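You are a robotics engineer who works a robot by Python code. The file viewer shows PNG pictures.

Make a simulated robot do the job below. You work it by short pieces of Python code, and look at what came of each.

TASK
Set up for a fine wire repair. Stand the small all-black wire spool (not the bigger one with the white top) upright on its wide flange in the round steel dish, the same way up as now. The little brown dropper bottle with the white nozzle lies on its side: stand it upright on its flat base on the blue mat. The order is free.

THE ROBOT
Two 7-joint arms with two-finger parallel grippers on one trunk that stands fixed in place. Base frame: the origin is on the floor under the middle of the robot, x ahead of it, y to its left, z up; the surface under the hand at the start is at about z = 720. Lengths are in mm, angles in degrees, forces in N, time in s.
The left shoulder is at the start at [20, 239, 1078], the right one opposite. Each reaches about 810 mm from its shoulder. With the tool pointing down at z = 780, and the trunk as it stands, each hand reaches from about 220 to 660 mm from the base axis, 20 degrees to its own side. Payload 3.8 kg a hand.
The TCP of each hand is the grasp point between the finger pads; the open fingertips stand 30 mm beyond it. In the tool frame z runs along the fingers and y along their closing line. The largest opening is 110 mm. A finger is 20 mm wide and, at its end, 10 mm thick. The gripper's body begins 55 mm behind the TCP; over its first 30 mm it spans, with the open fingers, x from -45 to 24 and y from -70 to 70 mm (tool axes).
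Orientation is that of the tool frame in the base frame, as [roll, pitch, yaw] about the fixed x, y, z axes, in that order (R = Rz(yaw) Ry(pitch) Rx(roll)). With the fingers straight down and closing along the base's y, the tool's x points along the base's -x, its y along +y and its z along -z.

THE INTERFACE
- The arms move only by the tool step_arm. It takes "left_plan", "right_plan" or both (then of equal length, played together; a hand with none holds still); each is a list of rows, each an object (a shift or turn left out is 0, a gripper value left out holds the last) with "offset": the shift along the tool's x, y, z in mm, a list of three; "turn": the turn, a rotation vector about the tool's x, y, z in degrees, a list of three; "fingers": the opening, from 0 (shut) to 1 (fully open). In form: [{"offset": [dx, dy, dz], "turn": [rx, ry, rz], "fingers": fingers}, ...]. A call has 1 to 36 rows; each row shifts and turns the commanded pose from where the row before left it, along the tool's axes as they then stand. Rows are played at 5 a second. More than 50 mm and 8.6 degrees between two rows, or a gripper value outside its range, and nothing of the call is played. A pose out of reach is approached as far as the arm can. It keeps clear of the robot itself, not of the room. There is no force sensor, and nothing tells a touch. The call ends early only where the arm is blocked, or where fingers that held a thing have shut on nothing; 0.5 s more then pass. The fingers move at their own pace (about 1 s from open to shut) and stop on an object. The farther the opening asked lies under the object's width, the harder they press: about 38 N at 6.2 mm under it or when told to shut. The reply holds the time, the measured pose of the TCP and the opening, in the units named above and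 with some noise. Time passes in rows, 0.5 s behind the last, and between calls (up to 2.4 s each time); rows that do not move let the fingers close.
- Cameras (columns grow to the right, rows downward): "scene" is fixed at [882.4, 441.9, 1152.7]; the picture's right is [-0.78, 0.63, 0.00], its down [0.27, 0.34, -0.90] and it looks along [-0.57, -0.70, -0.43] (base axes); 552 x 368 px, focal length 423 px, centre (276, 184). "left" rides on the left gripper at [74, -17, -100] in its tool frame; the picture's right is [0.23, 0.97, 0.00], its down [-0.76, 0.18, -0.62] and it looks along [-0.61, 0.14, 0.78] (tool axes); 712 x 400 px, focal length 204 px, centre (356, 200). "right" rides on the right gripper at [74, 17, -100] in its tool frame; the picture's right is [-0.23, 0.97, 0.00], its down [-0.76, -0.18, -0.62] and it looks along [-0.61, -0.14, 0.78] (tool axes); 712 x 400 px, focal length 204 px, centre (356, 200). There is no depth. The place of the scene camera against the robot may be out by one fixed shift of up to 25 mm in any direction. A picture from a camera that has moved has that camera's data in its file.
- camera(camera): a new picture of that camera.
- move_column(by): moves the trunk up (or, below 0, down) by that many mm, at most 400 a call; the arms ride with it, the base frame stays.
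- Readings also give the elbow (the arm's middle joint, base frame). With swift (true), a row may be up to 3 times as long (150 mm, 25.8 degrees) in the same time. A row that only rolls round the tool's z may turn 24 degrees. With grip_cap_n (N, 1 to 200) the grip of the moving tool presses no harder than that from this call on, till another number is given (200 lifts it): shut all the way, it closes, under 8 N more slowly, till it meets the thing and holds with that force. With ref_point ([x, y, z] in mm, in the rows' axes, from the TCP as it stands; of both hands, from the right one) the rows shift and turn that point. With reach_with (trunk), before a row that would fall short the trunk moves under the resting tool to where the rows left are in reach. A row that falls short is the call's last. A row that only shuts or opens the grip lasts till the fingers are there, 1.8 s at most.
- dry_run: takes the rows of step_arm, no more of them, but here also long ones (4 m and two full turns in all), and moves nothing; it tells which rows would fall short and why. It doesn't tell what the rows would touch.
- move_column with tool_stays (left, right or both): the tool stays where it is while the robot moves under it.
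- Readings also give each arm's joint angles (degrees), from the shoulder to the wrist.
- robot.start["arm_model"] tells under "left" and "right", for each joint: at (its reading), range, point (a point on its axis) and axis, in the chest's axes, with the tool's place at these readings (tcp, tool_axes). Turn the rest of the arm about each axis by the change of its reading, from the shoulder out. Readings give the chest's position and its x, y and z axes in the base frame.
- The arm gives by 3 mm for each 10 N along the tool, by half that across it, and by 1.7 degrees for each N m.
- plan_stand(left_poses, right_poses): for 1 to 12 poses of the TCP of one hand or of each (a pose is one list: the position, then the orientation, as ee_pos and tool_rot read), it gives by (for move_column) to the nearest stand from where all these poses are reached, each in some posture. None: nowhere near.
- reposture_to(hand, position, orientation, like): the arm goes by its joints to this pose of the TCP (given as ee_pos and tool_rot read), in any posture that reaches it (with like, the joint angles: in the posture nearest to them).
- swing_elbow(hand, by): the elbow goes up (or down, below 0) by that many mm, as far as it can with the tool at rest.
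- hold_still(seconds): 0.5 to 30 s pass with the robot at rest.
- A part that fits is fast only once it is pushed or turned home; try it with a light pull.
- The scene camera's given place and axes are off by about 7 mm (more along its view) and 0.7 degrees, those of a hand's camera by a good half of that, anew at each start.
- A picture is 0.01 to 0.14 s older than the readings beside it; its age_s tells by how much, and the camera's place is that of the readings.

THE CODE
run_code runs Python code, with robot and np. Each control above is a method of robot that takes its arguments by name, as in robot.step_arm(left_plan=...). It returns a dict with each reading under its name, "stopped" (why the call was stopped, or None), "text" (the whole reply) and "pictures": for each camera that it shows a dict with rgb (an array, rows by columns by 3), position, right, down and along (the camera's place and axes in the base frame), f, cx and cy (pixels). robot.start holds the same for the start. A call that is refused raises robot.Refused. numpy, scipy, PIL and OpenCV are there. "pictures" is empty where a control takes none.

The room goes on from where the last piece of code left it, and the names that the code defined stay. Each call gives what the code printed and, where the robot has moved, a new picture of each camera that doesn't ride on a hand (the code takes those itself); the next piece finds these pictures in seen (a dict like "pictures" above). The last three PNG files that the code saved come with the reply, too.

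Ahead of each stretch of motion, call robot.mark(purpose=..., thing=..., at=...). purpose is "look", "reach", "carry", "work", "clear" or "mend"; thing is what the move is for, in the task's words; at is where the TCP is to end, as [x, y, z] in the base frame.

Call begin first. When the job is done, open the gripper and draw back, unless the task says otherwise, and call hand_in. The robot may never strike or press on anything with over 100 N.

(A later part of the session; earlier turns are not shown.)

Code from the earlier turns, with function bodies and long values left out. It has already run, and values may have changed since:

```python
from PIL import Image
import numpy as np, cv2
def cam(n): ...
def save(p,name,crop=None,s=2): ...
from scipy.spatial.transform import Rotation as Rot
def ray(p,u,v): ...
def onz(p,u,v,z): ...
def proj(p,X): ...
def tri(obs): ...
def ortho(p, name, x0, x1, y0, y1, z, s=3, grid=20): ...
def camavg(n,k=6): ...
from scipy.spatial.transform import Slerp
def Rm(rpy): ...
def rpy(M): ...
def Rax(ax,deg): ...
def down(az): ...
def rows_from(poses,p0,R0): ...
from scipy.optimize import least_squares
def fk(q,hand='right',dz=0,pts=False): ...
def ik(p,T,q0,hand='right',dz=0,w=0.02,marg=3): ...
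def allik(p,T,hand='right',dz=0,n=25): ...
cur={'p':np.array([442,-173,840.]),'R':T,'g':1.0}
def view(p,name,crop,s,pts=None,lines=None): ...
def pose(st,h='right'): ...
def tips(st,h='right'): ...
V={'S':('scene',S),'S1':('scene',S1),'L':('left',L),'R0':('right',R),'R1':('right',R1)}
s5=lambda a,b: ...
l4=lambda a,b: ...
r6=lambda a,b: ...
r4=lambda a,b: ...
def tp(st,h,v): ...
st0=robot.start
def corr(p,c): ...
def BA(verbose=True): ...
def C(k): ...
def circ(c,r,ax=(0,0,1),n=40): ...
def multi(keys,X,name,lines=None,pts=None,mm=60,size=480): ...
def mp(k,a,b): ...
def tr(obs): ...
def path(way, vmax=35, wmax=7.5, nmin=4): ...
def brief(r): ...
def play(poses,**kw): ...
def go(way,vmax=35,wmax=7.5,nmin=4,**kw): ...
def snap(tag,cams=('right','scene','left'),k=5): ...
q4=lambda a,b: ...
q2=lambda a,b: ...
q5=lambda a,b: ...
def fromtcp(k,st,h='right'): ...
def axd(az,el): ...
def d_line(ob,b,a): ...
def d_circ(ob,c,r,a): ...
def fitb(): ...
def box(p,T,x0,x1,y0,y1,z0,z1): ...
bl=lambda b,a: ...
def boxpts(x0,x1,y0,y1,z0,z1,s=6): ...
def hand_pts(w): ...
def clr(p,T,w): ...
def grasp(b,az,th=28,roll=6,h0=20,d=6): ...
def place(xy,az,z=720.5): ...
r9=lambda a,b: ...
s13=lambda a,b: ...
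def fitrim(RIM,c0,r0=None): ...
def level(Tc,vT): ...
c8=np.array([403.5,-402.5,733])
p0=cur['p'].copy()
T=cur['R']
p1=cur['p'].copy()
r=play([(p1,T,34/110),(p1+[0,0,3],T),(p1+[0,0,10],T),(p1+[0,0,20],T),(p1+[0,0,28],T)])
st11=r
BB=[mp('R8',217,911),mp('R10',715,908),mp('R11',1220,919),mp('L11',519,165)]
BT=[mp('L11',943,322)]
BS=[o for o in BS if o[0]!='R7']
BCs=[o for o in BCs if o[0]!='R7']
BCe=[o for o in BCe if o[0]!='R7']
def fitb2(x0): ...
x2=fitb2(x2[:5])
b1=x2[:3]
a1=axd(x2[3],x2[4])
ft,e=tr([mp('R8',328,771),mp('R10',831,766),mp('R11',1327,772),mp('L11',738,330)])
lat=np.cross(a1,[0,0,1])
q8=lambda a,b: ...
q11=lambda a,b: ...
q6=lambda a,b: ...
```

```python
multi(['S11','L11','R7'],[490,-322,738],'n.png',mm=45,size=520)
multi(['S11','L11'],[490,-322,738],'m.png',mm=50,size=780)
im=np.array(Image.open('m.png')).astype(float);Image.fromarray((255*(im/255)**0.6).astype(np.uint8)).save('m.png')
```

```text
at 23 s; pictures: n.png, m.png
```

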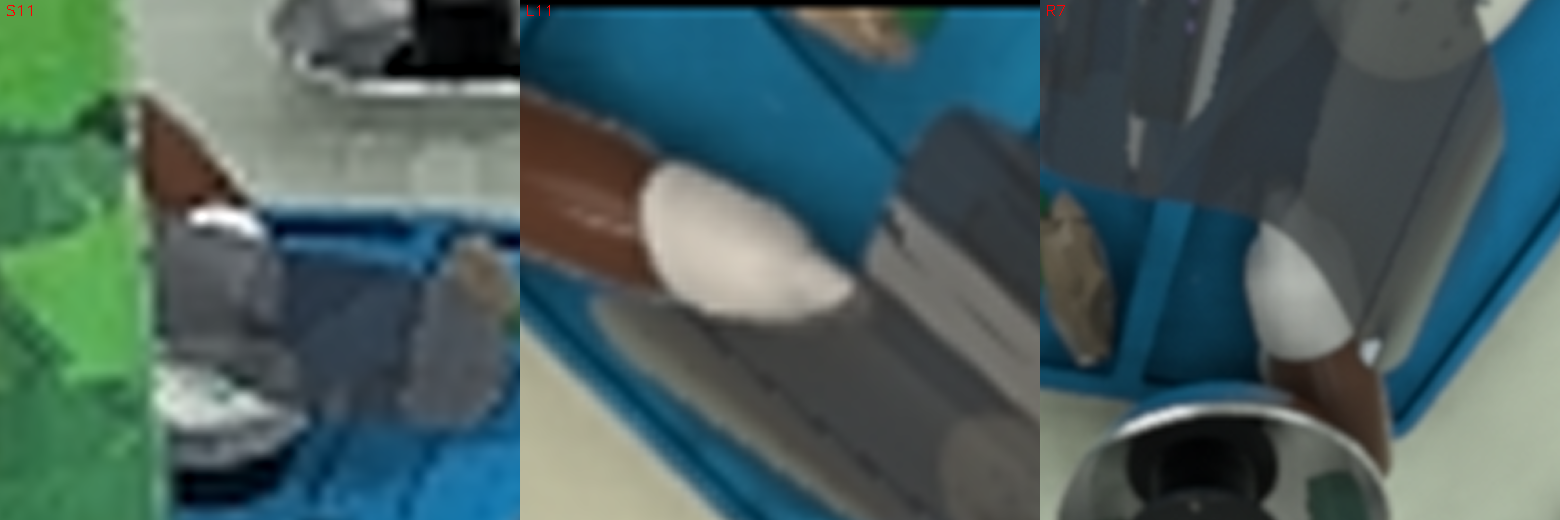

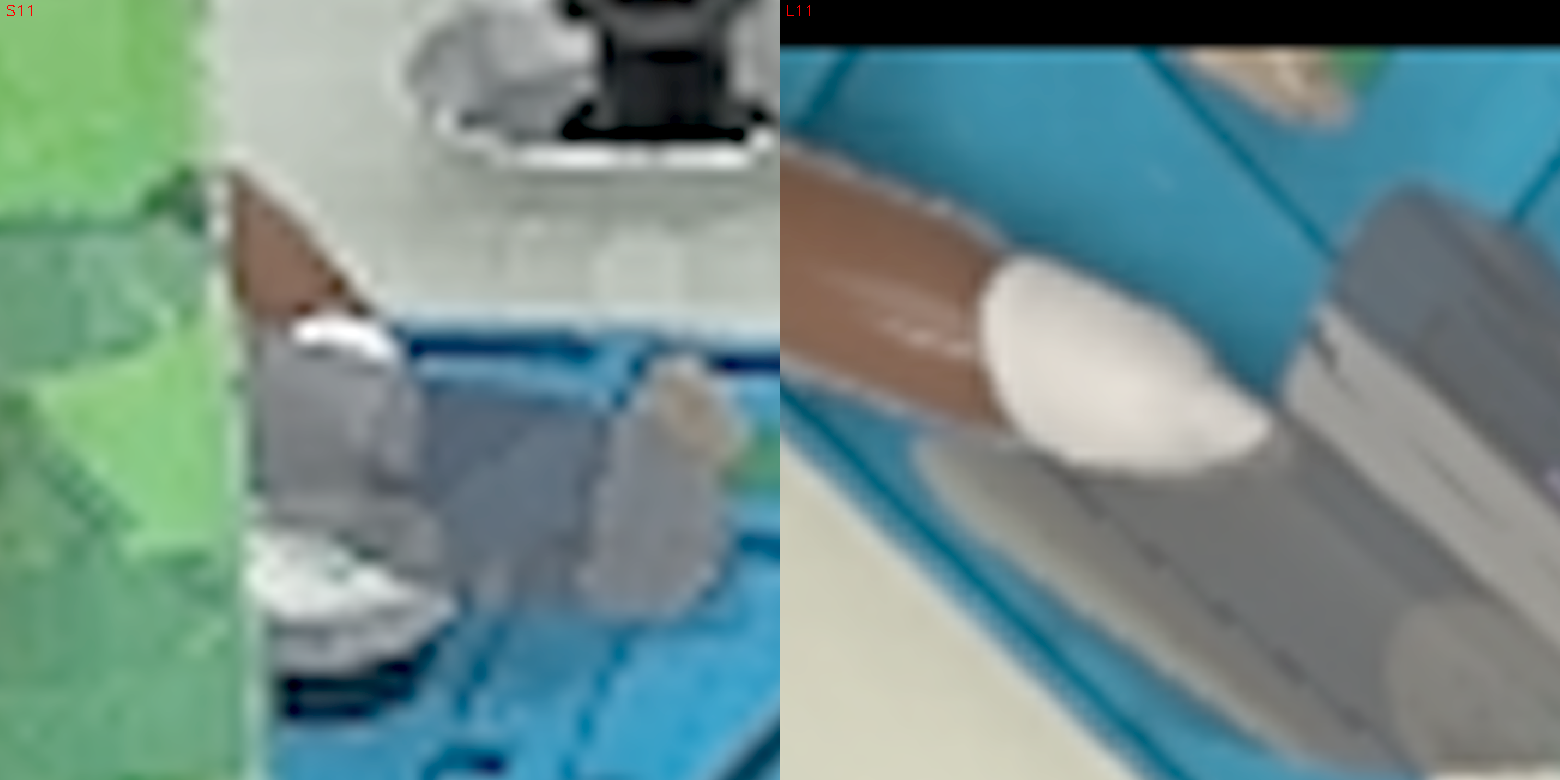

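```python
def curve3(A,B):
    out=[];pb=C(B[0][0]);Bp=np.array([o[1:] for o in B]);Bd=np.vstack([np.linspace(Bp[i],Bp[i+1],30) for i in range(len(Bp)-1)])
    for k,u,v in A:
        best=min(((np.linalg.norm(Bd-proj(pb,onz(C(k),u,v,z)),axis=1).min(),z) for z in np.arange(720,770,.5)))
        out.append(onz(C(k),u,v,best[1]));X=out[-1];print(X.round(1),round(best[0],2),'along %.1f lat %.1f up %.1f'%((X-b1)@a1,(X-b1)@lat,(X-b1)@np.cross(lat,a1)))
    return np.array(out)
A=[mp('L11',*q) for q in [(915,440),(1010,445),(1080,465),(1160,474),(1230,458),(1272,425),(1295,365),(1340,270),(1385,195)]]
B=[mp('S11',*q) for q in [(200,318),(245,325),(300,340),(370,360),(430,380),(520,397),(610,408),(680,420),(725,470)]]
FE=curve3(A,B)
print()
B2=[q6(*q) for q in [(850,470),(822,432),(790,378),(750,330),(715,308),(650,292),(560,278),(480,250),(440,180)]]
FE2=curve3(A,B2)
```

```text
[ 502.7 -352.5  742. ] 1.13 along 31.8 lat 12.8 up 8.1
[ 500.1 -339.7  743.5] 0.04 along 44.2 lat 8.8 up 10.3
[ 499.9 -330.1  745.5] 0.04 along 53.5 lat 7.5 up 12.8
[ 498.2 -319.3  747. ] 0.02 along 63.9 lat 4.6 up 14.9
[ 494.3 -310.5  746.5] 0.02 along 72.4 lat -0.1 up 14.9
[ 489.7 -305.3  745. ] 0.06 along 77.1 lat -5.3 up 13.6
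[ 482.9 -302.2  742.5] 0.1 along 79.5 lat -12.4 up 11.3
[ 471.9 -295.5  740. ] 0.02 along 85.2 lat -24.0 up 9.1
[ 463.3 -291.3  735. ] 0.06 along 88.7 lat -33.0 up 4.3

[ 501.  -344.9  751. ] 8.1 along 38.7 lat 10.2 up 17.5
[ 495.9 -320.8  766.5] 0.17 along 61.2 lat 2.5 up 34.3
[ 495.5 -310.9  769.5] 2.05 along 70.8 lat 1.0 up 37.8
[ 494.1 -301.9  769.5] 1.92 along 79.6 lat -1.3 up 38.3
[ 490.8 -294.7  767.5] 0.16 along 86.5 lat -5.4 up 36.7
[ 486.4 -289.8  766. ] 0.14 along 91.0 lat -10.2 up 35.4
[ 481.  -292.5  756. ] 0.15 along 88.3 lat -15.3 up 25.2
[ 470.8 -288.8  749.5] 0.17 along 91.1 lat -25.8 up 18.9
[ 463.  -288.6  739. ] 0.06 along 91.2 lat -33.6 up 8.4
at 23 s; pictures: none, as the robot has not moved
```

```python
def grasp2(b,a,th,roll,h0,d):
    l=np.cross(a,[0,0,1.]);l/=np.linalg.norm(l);T0=np.stack([a,l,np.cross(a,l)],1)
    T=Rax(a,-roll)@T0@Rax([0,1,0],-th)
    return b+a*h0-T[:,2]*(30-d),T
for th in (18,22,25,28):
    for roll in (0,4,8,12):
        p,T=grasp2(b1,a1,th,roll,15,5);print(th,roll,clr(p,T,32),end=' | ')
    print()
p,T=pose(st0,'left')
ls=box(p,T,-45,-21,-20,20,-100,-60)+box(p,T,-21,21,-58,58,-100,-55)
view(C('S11'),'s.png',(240,0,380,105),9,lines=ls)
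p,T=pose(st0,'right')
ls=box(p,T,-45,-21,-20,20,-100,-60)+box(p,T,-21,21,-58,58,-100,-55)
view(C('S'),'r.png',(190,0,280,80),11,lines=ls)
p,T=pose(st11,'right')
ls=box(p,T,-21,21,-58,58,-100,-55)
view(C('S11'),'l.png',(160,70,280,190),8,lines=ls)
```

```text
18 0 (np.float64(2.5), np.float64(726.5)) | 18 4 (np.float64(8.5), np.float64(724.7)) | 18 8 (np.float64(14.7), np.float64(723.0)) | 18 12 (np.float64(20.9), np.float64(721.3)) | 
22 0 (np.float64(2.5), np.float64(726.0)) | 22 4 (np.float64(8.1), np.float64(724.2)) | 22 8 (np.float64(13.9), np.float64(722.5)) | 22 12 (np.float64(19.8), np.float64(720.8)) | 
25 0 (np.float64(2.5), np.float64(725.6)) | 25 4 (np.float64(7.2), np.float64(723.9)) | 25 8 (np.float64(11.5), np.float64(722.1)) | 25 12 (np.float64(17.1), np.float64(720.4)) | 
28 0 (np.float64(-0.2), np.float64(725.3)) | 28 4 (np.float64(1.9), np.float64(723.5)) | 28 8 (np.float64(6.1), np.float64(721.8)) | 28 12 (np.float64(12.0), np.float64(720.1)) |
at 23 s; pictures: s.png, r.png, l.png
```

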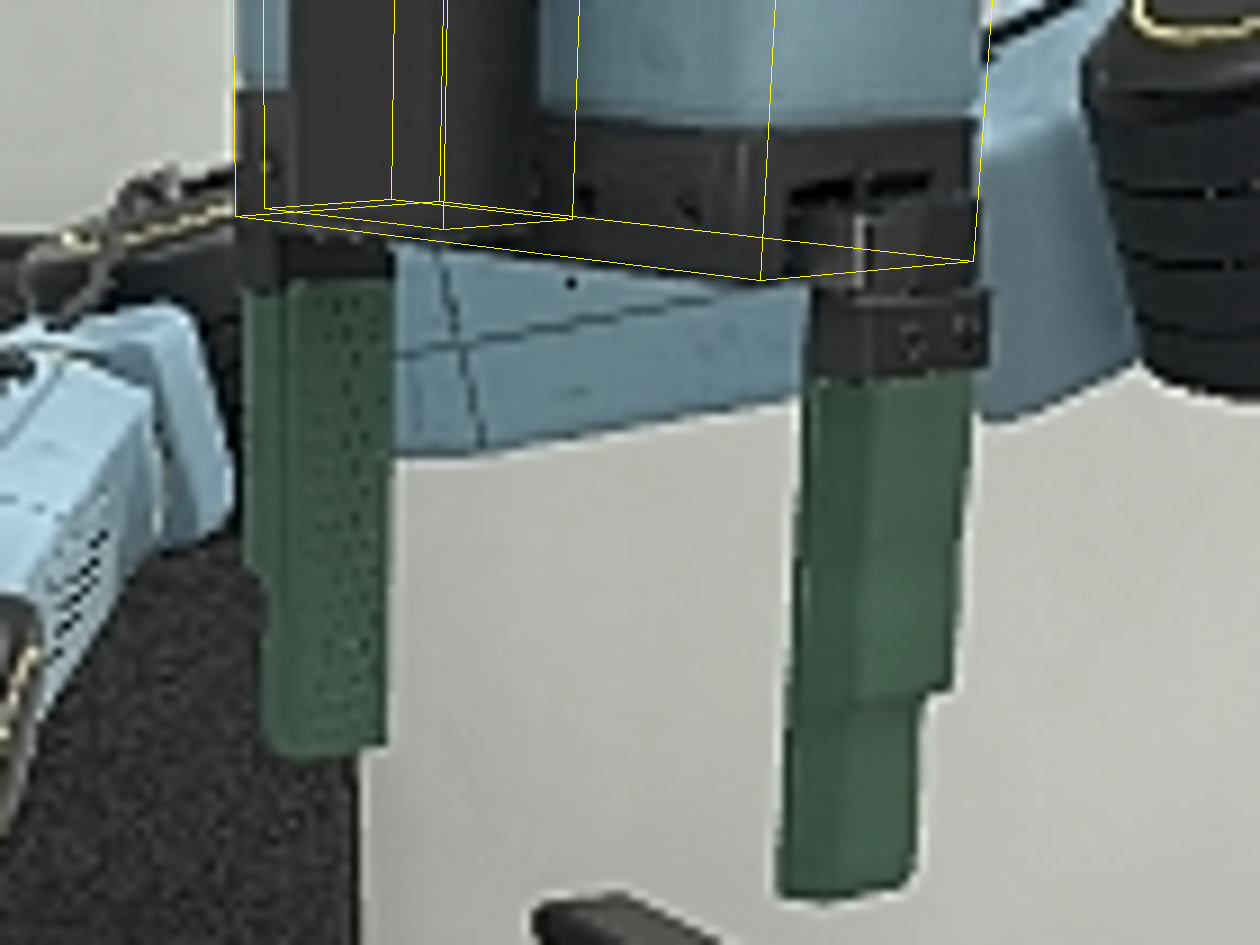

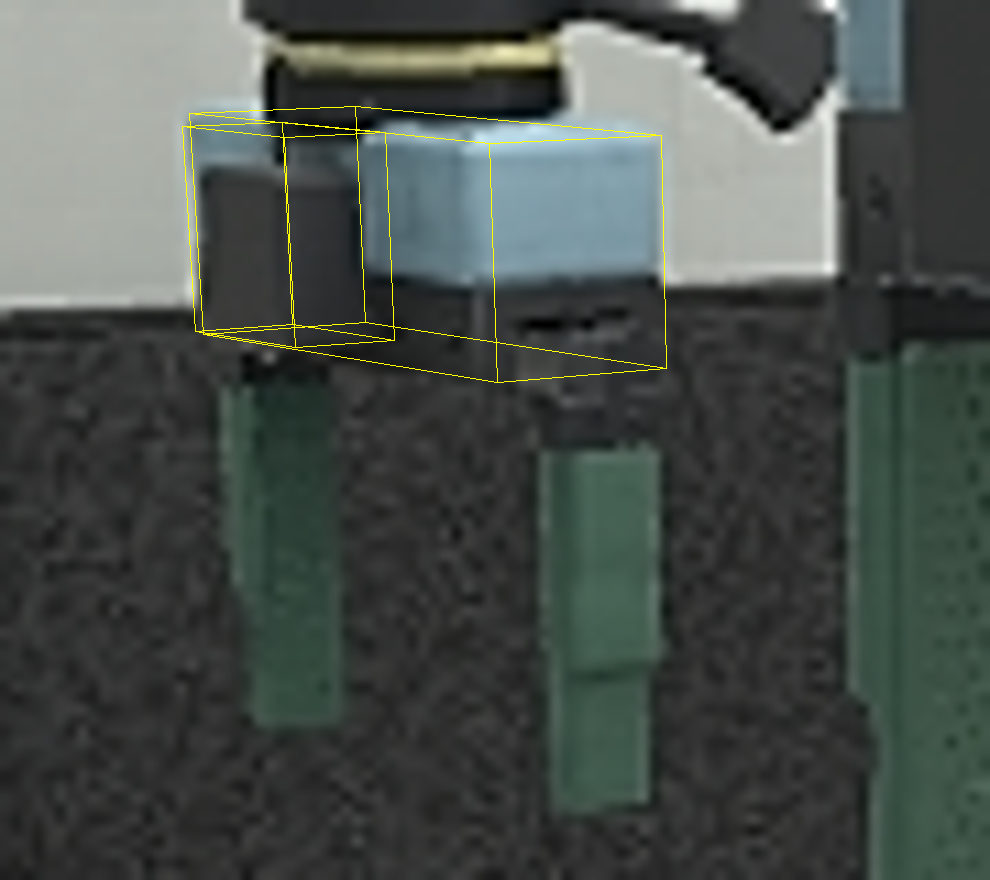

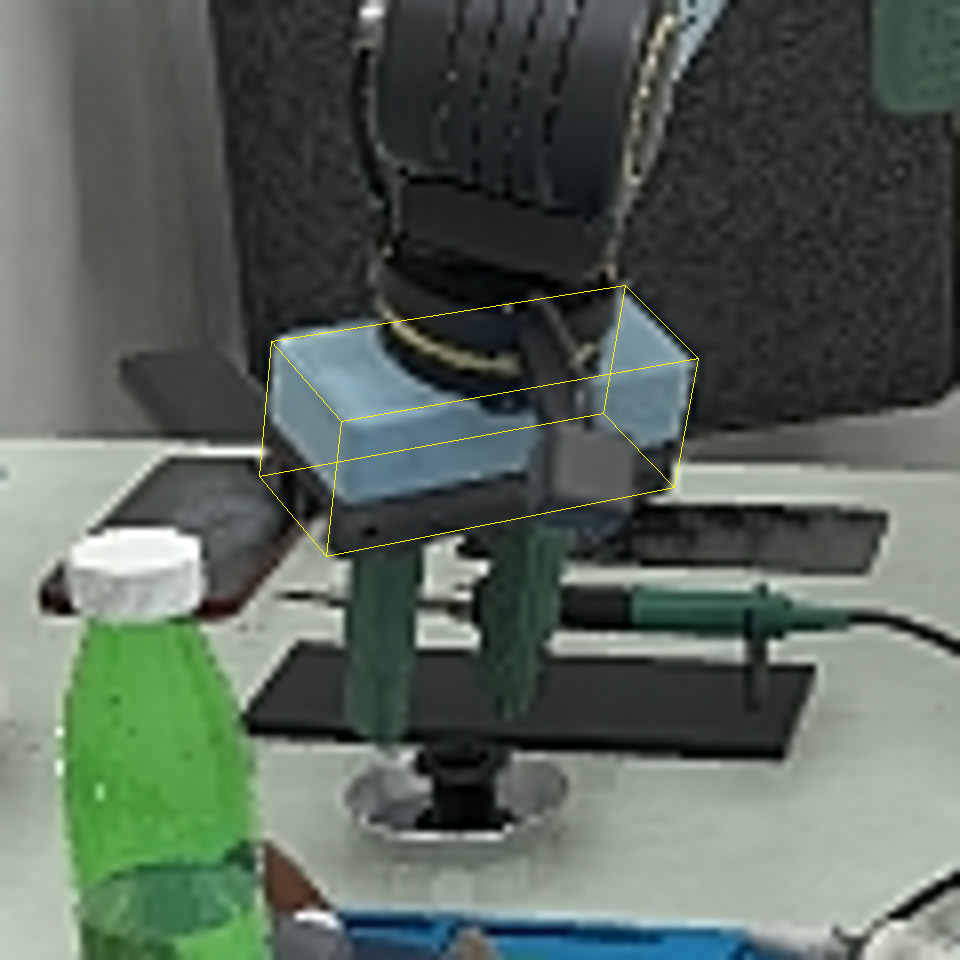

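```python
pA,TA=grasp2(b1,a1,-3,6,12.5,5.5);print(pA.round(1),rpy(TA).round(1),clr(pA,TA,34),clr(pA+[-3,-3,30],TA,34))
qn=np.array(st11['right_joint angles'])
for base,az in [((450,-180),84),((450,-175),100),((455,-175),115),((385,-350),115)]:
    p,T=grasp2(np.array([*base,732.1]),axd(az,0),30,0,21,5.5)
    for like in ([62,40,-78,100,56,-107,150],[80,35,-100,100,65,-95,150]):
        q,e=ik(p,T,np.array(like,float));P_=fk(q,pts=True)[2];print(base,az,q.round(),round(e,1),'elbow',P_[3].round(),'j5',P_[4].round(),'wrist',P_[5].round(),clr(p,T,34))
```

```text
[ 485.4 -370.4  759.3] [174.    0.2  84.1] (np.float64(20.1), np.float64(726.6)) (np.float64(27.9), np.float64(756.6))
(450, -180) 84 [  68.   18.  -87.   82.   60. -112.  160.] 0.0 elbow [ 314. -308.  961.] j5 [ 379. -235.  940.] wrist [463. -52. 918.] (np.float64(103.5), np.float64(722.3))
(450, -180) 84 [  76.   17.  -99.   82.   70. -104.  164.] 0.0 elbow [ 327. -306.  999.] j5 [ 389. -233.  969.] wrist [463. -52. 918.] (np.float64(103.5), np.float64(722.3))
(450, -175) 100 [  66.   20.  -86.   91.   52. -112.  149.] 0.0 elbow [ 307. -320.  951.] j5 [ 363. -240.  932.] wrist [428. -49. 918.] (np.float64(114.8), np.float64(722.3))
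(450, -175) 100 [  78.   19. -102.   91.   65. -102.  155.] 0.0 elbow [ 326. -316. 1004.] j5 [ 377. -237.  972.] wrist [428. -49. 918.] (np.float64(114.8), np.float64(722.3))
(455, -175) 115 [  66.   23.  -89.   99.   48. -108.  139.] 0.0 elbow [ 302. -339.  954.] j5 [ 352. -254.  935.] wrist [401. -59. 918.] (np.float64(119.1), np.float64(722.3))
(455, -175) 115 [  79.   22. -105.   99.   60.  -98.  146.] 0.0 elbow [ 324. -332. 1012.] j5 [ 367. -249.  977.] wrist [401. -59. 918.] (np.float64(119.1), np.float64(722.3))
(385, -350) 115 [  61.   57.  -87.  123.   42. -101.  132.] 0.0 elbow [ 195. -493.  981.] j5 [ 255. -418.  952.] wrist [ 331. -234.  918.] (np.float64(119.1), np.float64(722.3))
(385, -350) 115 [  80.   55. -110.  123.   49.  -93.  141.] 0.0 elbow [ 221. -488. 1031.] j5 [ 273. -415.  988.] wrist [ 331. -234.  918.] (np.float64(119.1), np.float64(722.3))
at 23 s; pictures: none, as the robot has not moved
```

```python
preA=pA+np.array([-3.5,-4,28])
way=[([440,-390,796],Slerp([0,1],Rot.from_matrix([cur['R'],TA]))(0.6).as_matrix()),(preA,TA)]
ps=path(way,vmax=25,wmax=6)
print([clr(q[0],q[1],34) for q in ps])
b2=np.array([460,-168,732.1]);a2=axd(100,0)
pB,TB=grasp2(b2,a2,-3,0,12.5,5.5);pC,TC=grasp2(b2,a2,30,0,21,5.5)
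aT=TC.T@a2;bT=TC.T@(b2-pC);pp,Tp=place((462,-130),85)
seq=ps+[(pA,TA),(pA+[-25,-15,10],TA),(pA+[-45,0,55],TA),(pB+[0,0,50],TB),(pB,TB),(pC,TC),(pC+[0,0,20],TC),(pp+[0,0,20],Tp),(pp,Tp)]
d=robot.dry_run(right_plan=rows_from(seq,cur['p'],cur['R']))['text'];print(d)
robot.mark(purpose='reach',thing='little brown dropper bottle',at=pA.round().tolist())
r=play(ps);st12=r
snap('12')
save(V['R12'][1],'r.png',(180,0,560,260),4)
multi(['S12','R12','L12'],[486,-360,745],'n.png',mm=60,size=500,lines=bl(b1,a1)+tips(r))
```

```text
[(np.float64(93.9), np.float64(758.2)), (np.float64(85.5), np.float64(761.3)), (np.float64(73.4), np.float64(763.0)), (np.float64(57.9), np.float64(762.3)), (np.float64(43.7), np.float64(759.4)), (np.float64(33.7), np.float64(756.4)), (np.float64(28.6), np.float64(754.6))]
every row is in reach
t 24.8 stopped None [483.1, -376.0, 787.1] [173.9, 0.0, 84.1] w 33.8 q [63.7, 59.3, -71.2, 92.1, 73.1, -81.6, 127.3] el [195.2, -500.6, 1003.7] chest [0.3, -0.8, 1077.0]
  err [ 1.2 -1.6 -0.2] [ 0.15 -0.12 -0.02]
at 25 s; pictures: scene, r.png, n.png
```

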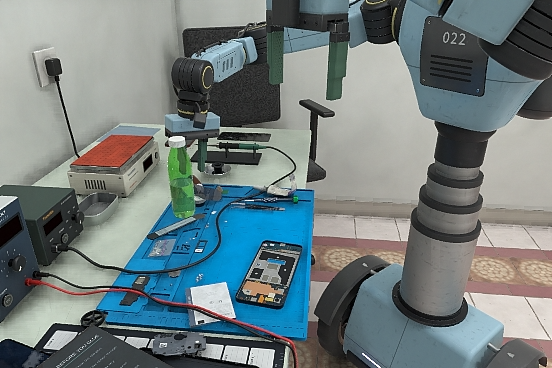

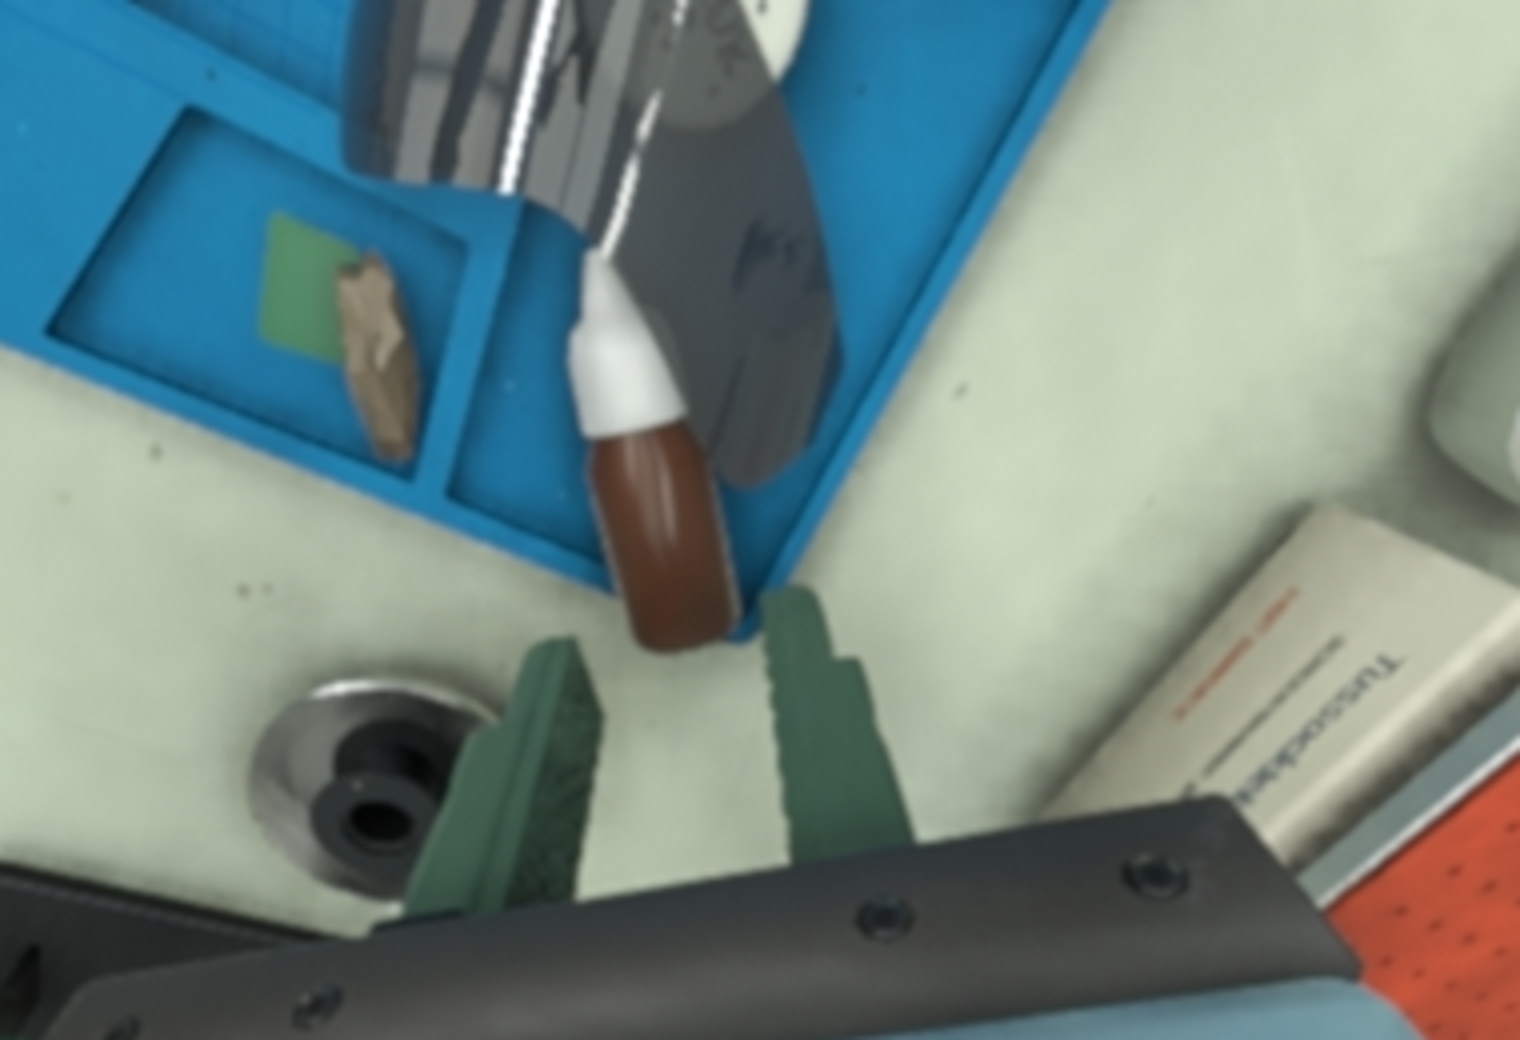

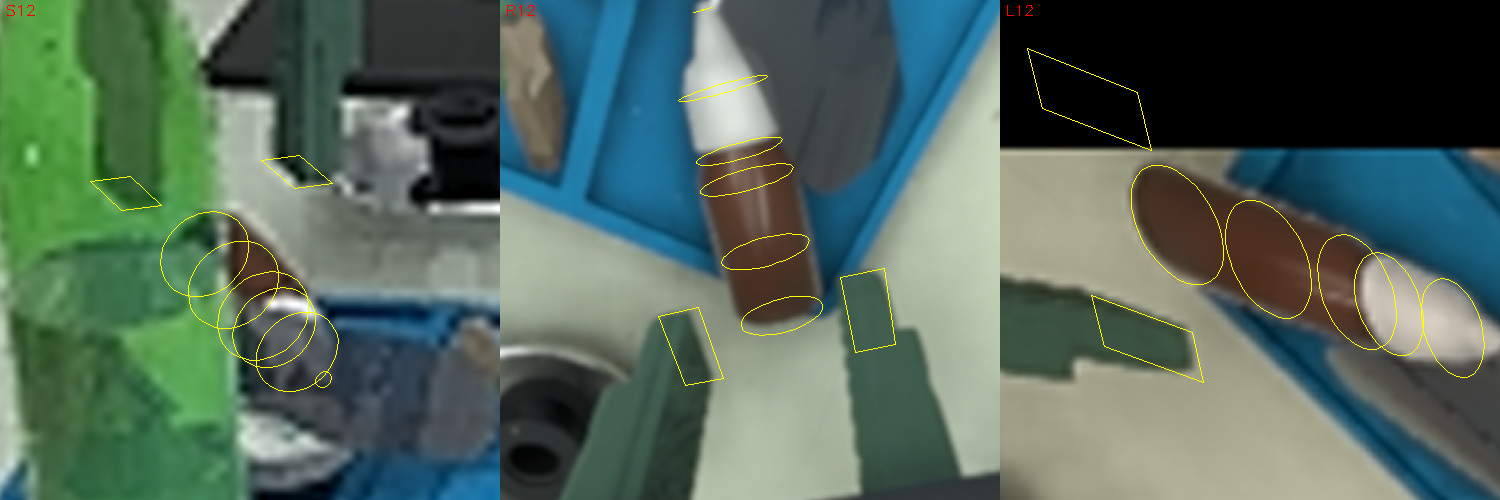

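```python
r=go([(pA+[-0.6,0.8,0.3],TA)],vmax=10);st13=r
snap('13')
save(V['R13'][1],'r.png',(180,0,560,260),4)
multi(['S13','R13','L13'],[486,-360,740],'n.png',mm=50,size=500,lines=bl(b1,a1)+tips(r))
```

```text
t 26.4 stopped None [484.6, -369.8, 759.5] [173.8, 0.1, 84.0] w 33.8 q [61.2, 57.4, -72.0, 90.1, 71.0, -78.6, 127.7] el [198.3, -494.1, 987.7] chest [0.3, -0.7, 1077.0]
  err [-0.2 -0.2 -0.1] [ 0.04 -0.21 -0.12]
at 26 s; pictures: scene, r.png, n.png
```

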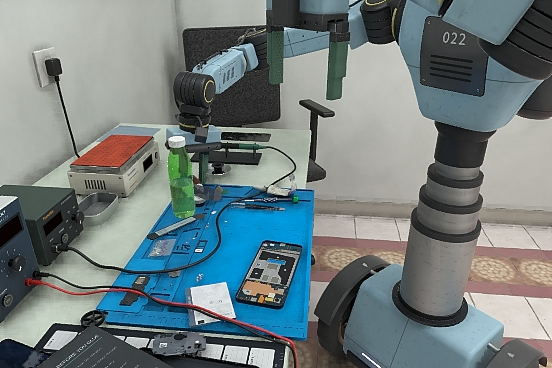

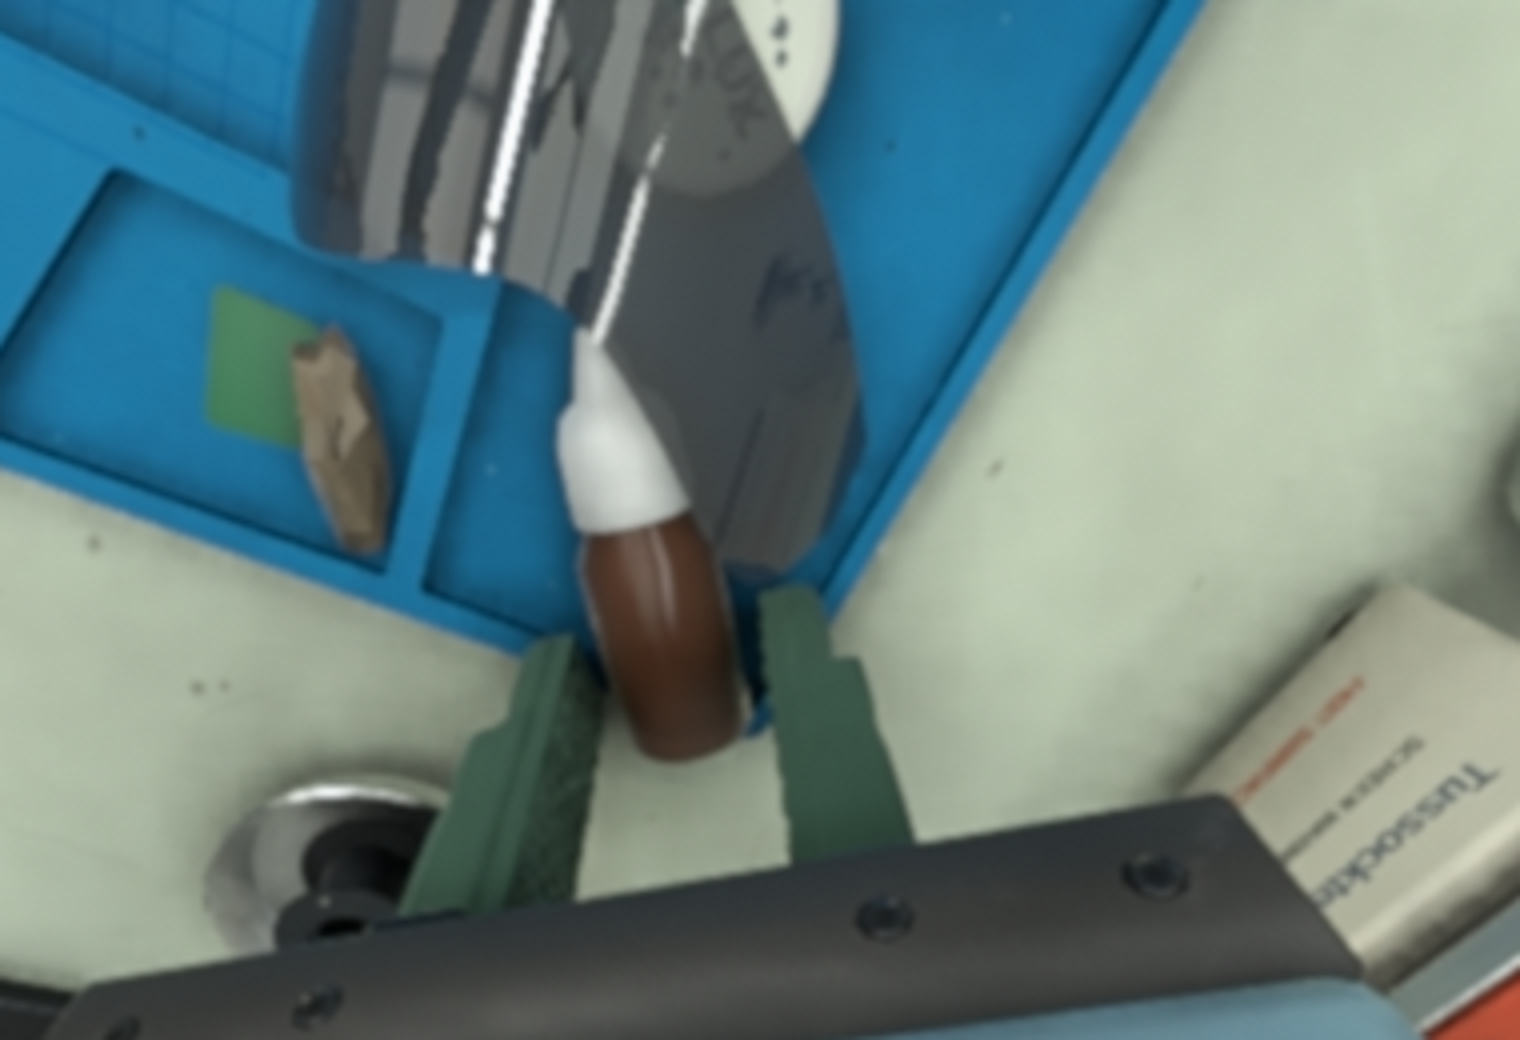

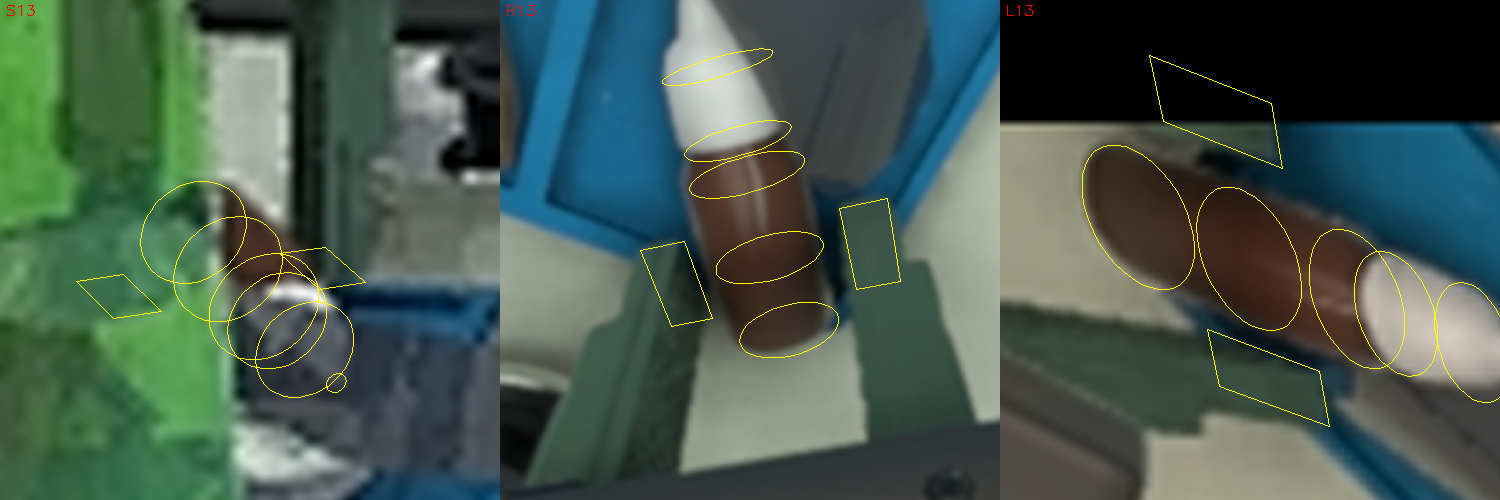

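```python
r=robot.step_arm(right_plan=[{'fingers':0.0}],grip_cap_n=14);cur['g']=0.0;brief(r)
assert 19<r['right_grip_width']<26
robot.mark(purpose='carry',thing='little brown dropper bottle',at=pB.round().tolist())
p0=cur['p'].copy();ah=axd(83.7,0);up=np.array([0,0,1.])
r=play([(p0-lat*a-ah*b+up*c,TA) for a,b,c in [(1.5,1,1.5),(6,3.5,3),(13,6,5),(20,7,11),(26,6,20)]]);st14=r
snap('14')
save(V['R14'][1],'r.png',(180,0,560,260),4)
multi(['S','L','S14','L14'],[486,-325,740],'n.png',mm=70,size=500)
```

```text
t 27.9 stopped None [484.6, -369.8, 759.4] [173.8, 0.1, 84.1] w 23.4 q [61.2, 57.4, -72.0, 90.1, 71.0, -78.6, 127.7] el [198.3, -494.1, 987.7] chest [0.3, -0.7, 1077.0]
  err [-0.2 -0.2 -0.2] [ 0.04 -0.21 -0.02]
t 29.4 stopped None [458.5, -372.9, 780.1] [173.8, 0.1, 84.0] w 23.4 q [60.9, 62.6, -70.7, 98.0, 72.1, -80.4, 130.3] el [176.7, -513.7, 1002.9] chest [0.4, -0.7, 1077.0]
  err [ 0.2 -0.1  0.5] [ 0.04 -0.21 -0.12]
at 29 s; pictures: scene, r.png, n.png
```

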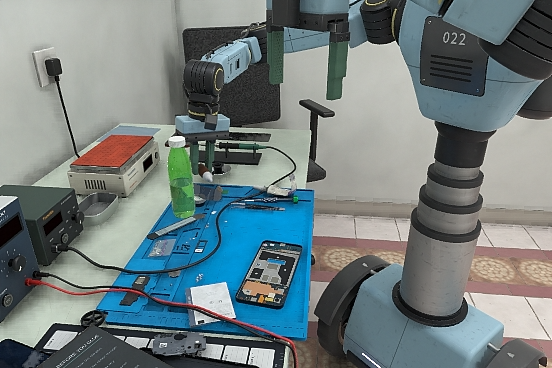

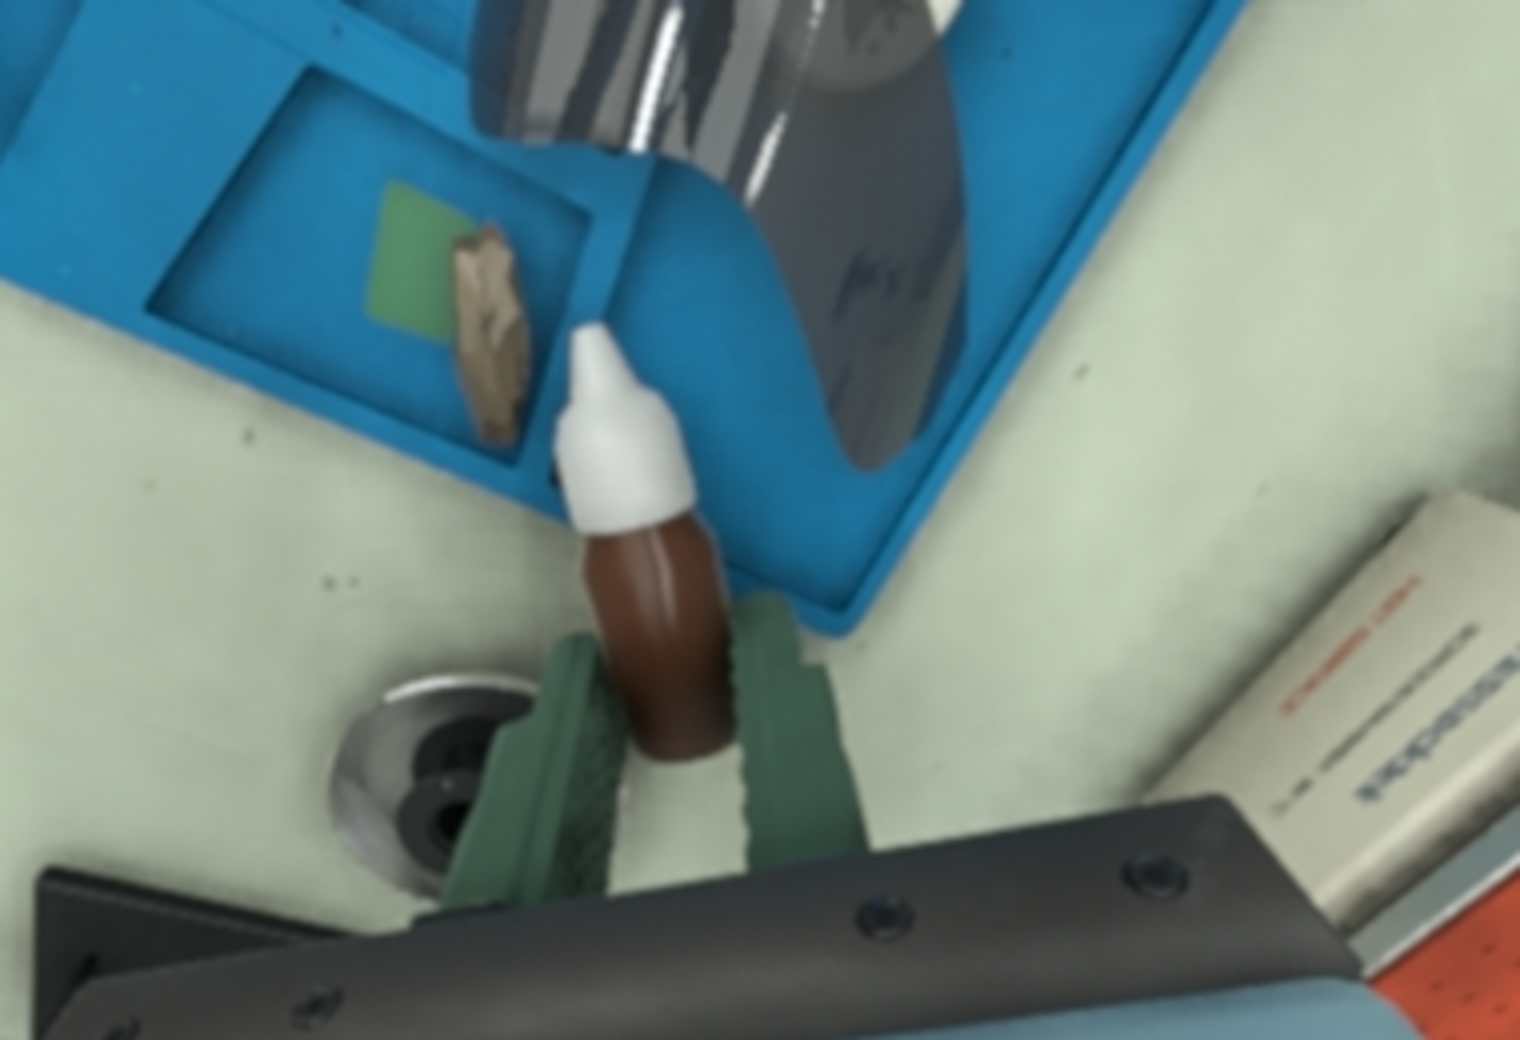

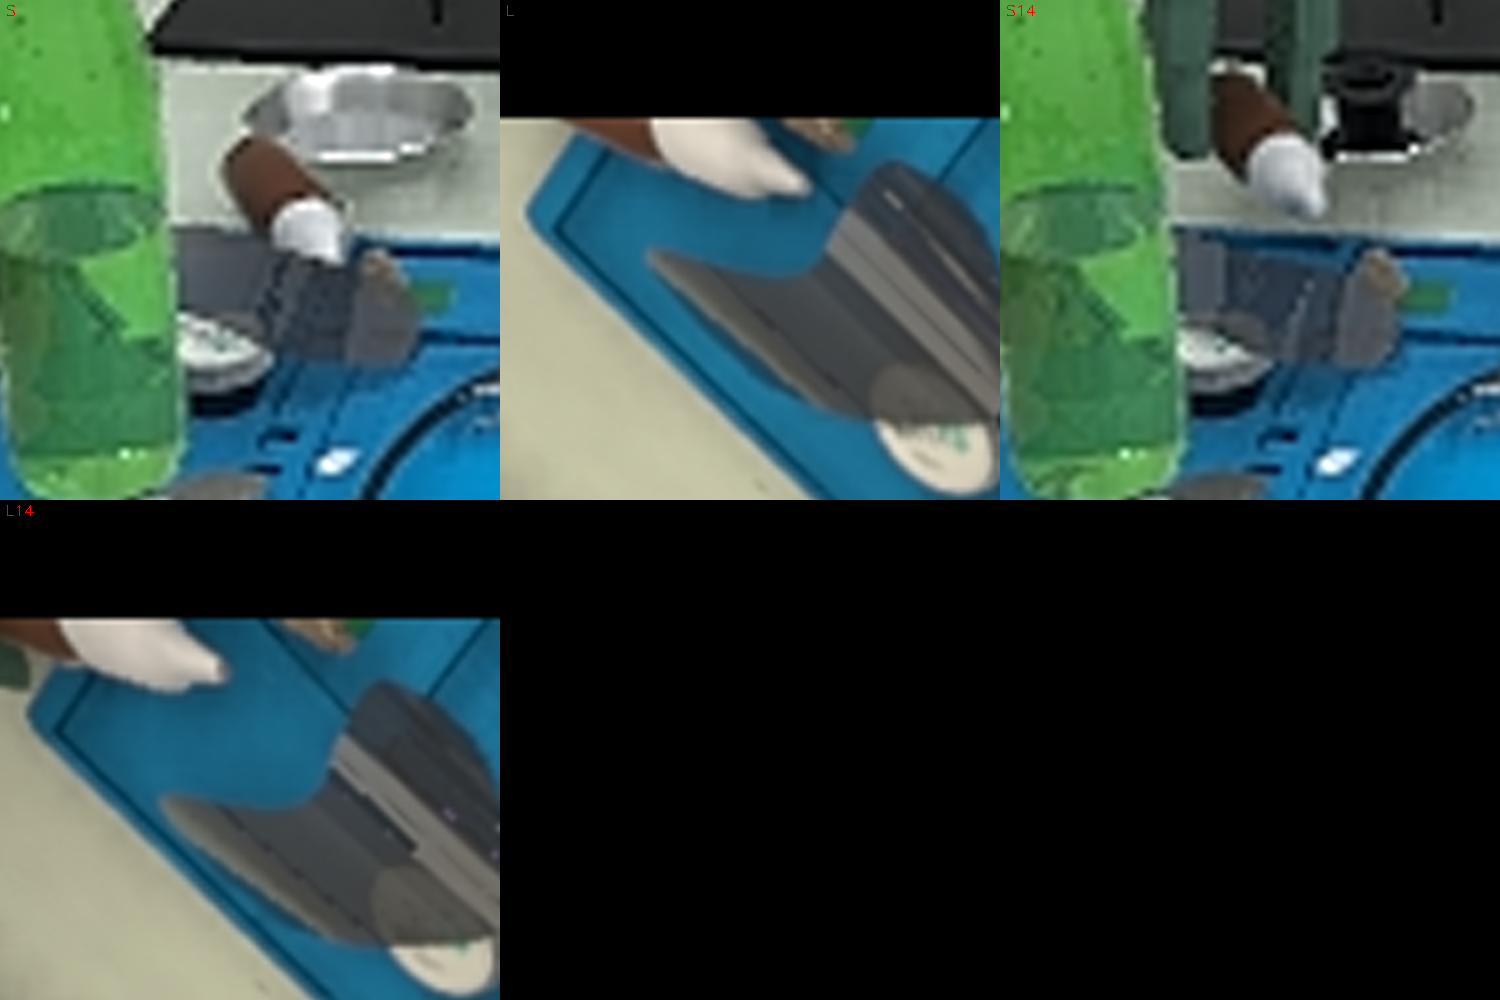

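```python
sl=Slerp([0,1],Rot.from_matrix([TA,TB]))
way=[([447,-362,808],sl(0.1).as_matrix()),([440,-270,818],sl(0.6).as_matrix()),([453,-178,795],sl(0.95).as_matrix()),(pB+[0,0,12],TB)]
ps=path(way,vmax=32)
print([clr(q[0],q[1],24) for q in ps])
r=play(ps);st15=r
snap('15')
multi(['S15','R15','L15'],b2+a2*30+[0,0,12],'n.png',mm=52,size=520)
multi(['S15','R15','L15'],b2+a2*30+[0,0,12],'m.png',mm=52,size=520,lines=bl(b2+[0,0,12],a2)+tips(r))
```

```text
[(np.float64(56.7), np.float64(760.2)), (np.float64(66.0), np.float64(776.5)), (np.float64(65.3), np.float64(781.9)), (np.float64(52.6), np.float64(785.3)), (np.float64(50.7), np.float64(786.8)), (np.float64(46.3), np.float64(785.3)), (np.float64(48.5), np.float64(779.3)), (np.float64(59.4), np.float64(770.1)), (np.float64(70.0), np.float64(759.1)), (np.float64(73.4), np.float64(745.6)), (np.float64(73.1), np.float64(738.1))]
t 32.1 stopped None [457.0, -157.4, 768.5] [179.9, -3.0, 100.2] w 23.4 q [64.5, 35.6, -75.7, 95.7, 71.4, -88.6, 137.2] el [272.9, -402.0, 967.6] chest [0.3, -0.7, 1077.5]
  err [-1.1 -0.4 -0.1] [ 0.02 -0.1   0.19]
at 32 s; pictures: scene, n.png, m.png
```

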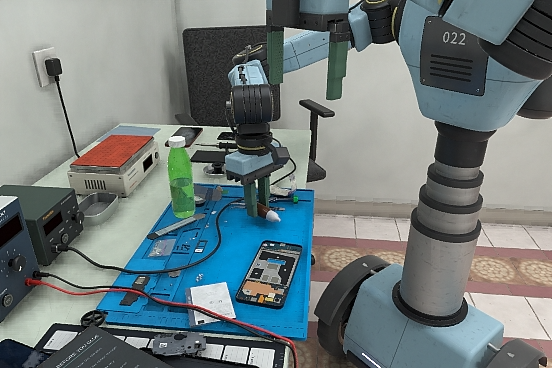

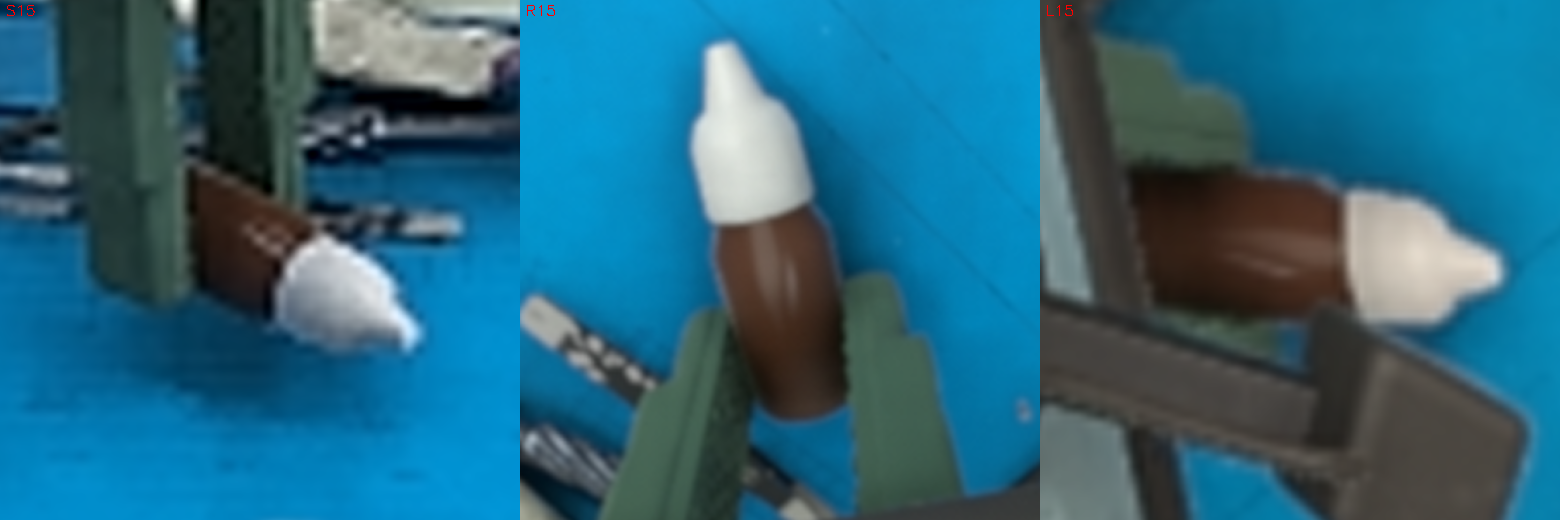

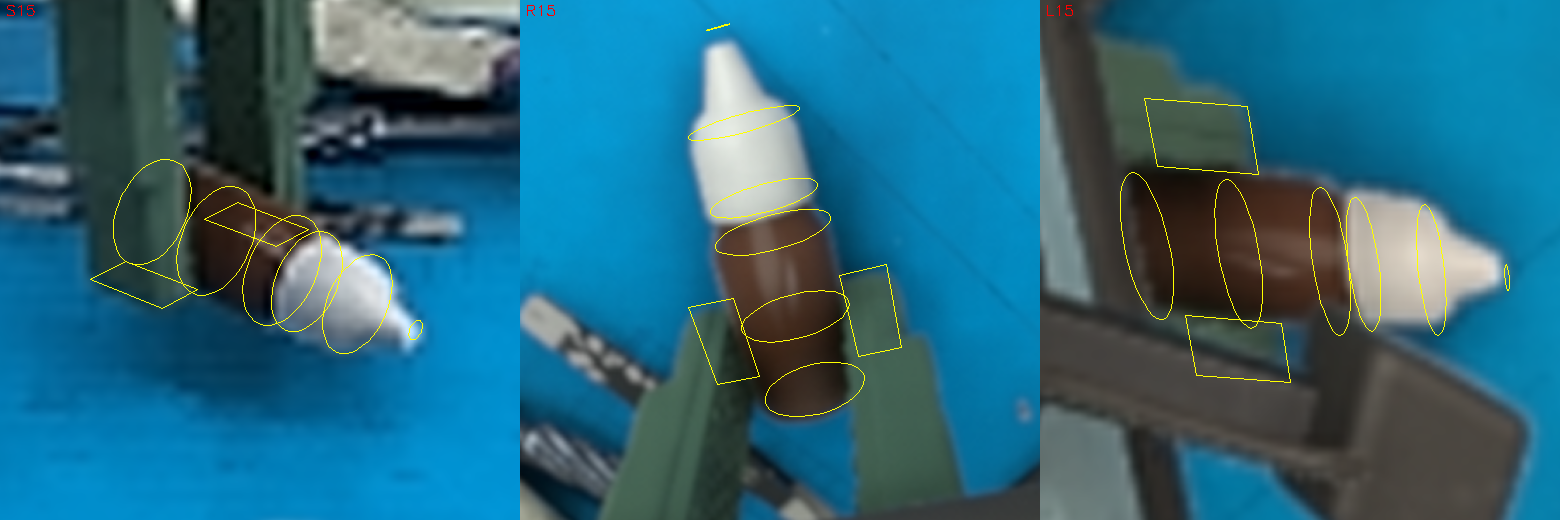

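```python
r=play([(pB+[0,0,8],TB),(pB+[0,0,3],TB),(pB+[0,0,0.3],TB),(pB+[0,0,-0.4],TB)]);st16=r
snap('16',('right','scene'))
multi(['S16','R16'],b2+a2*30,'m.png',mm=52,size=650,lines=bl(b2,a2)+tips(r))
```

```text
t 33.1 stopped None [458.6, -156.1, 757.9] [179.8, -2.9, 100.2] w 23.4 q [63.5, 35.2, -76.1, 94.7, 70.4, -87.4, 136.6] el [276.1, -403.1, 959.0] chest [-0.5, -1.1, 1078.3]
  err [0.5 0.9 1.7] [-0.06 -0.21  0.19]
at 33 s; pictures: scene, m.png
```

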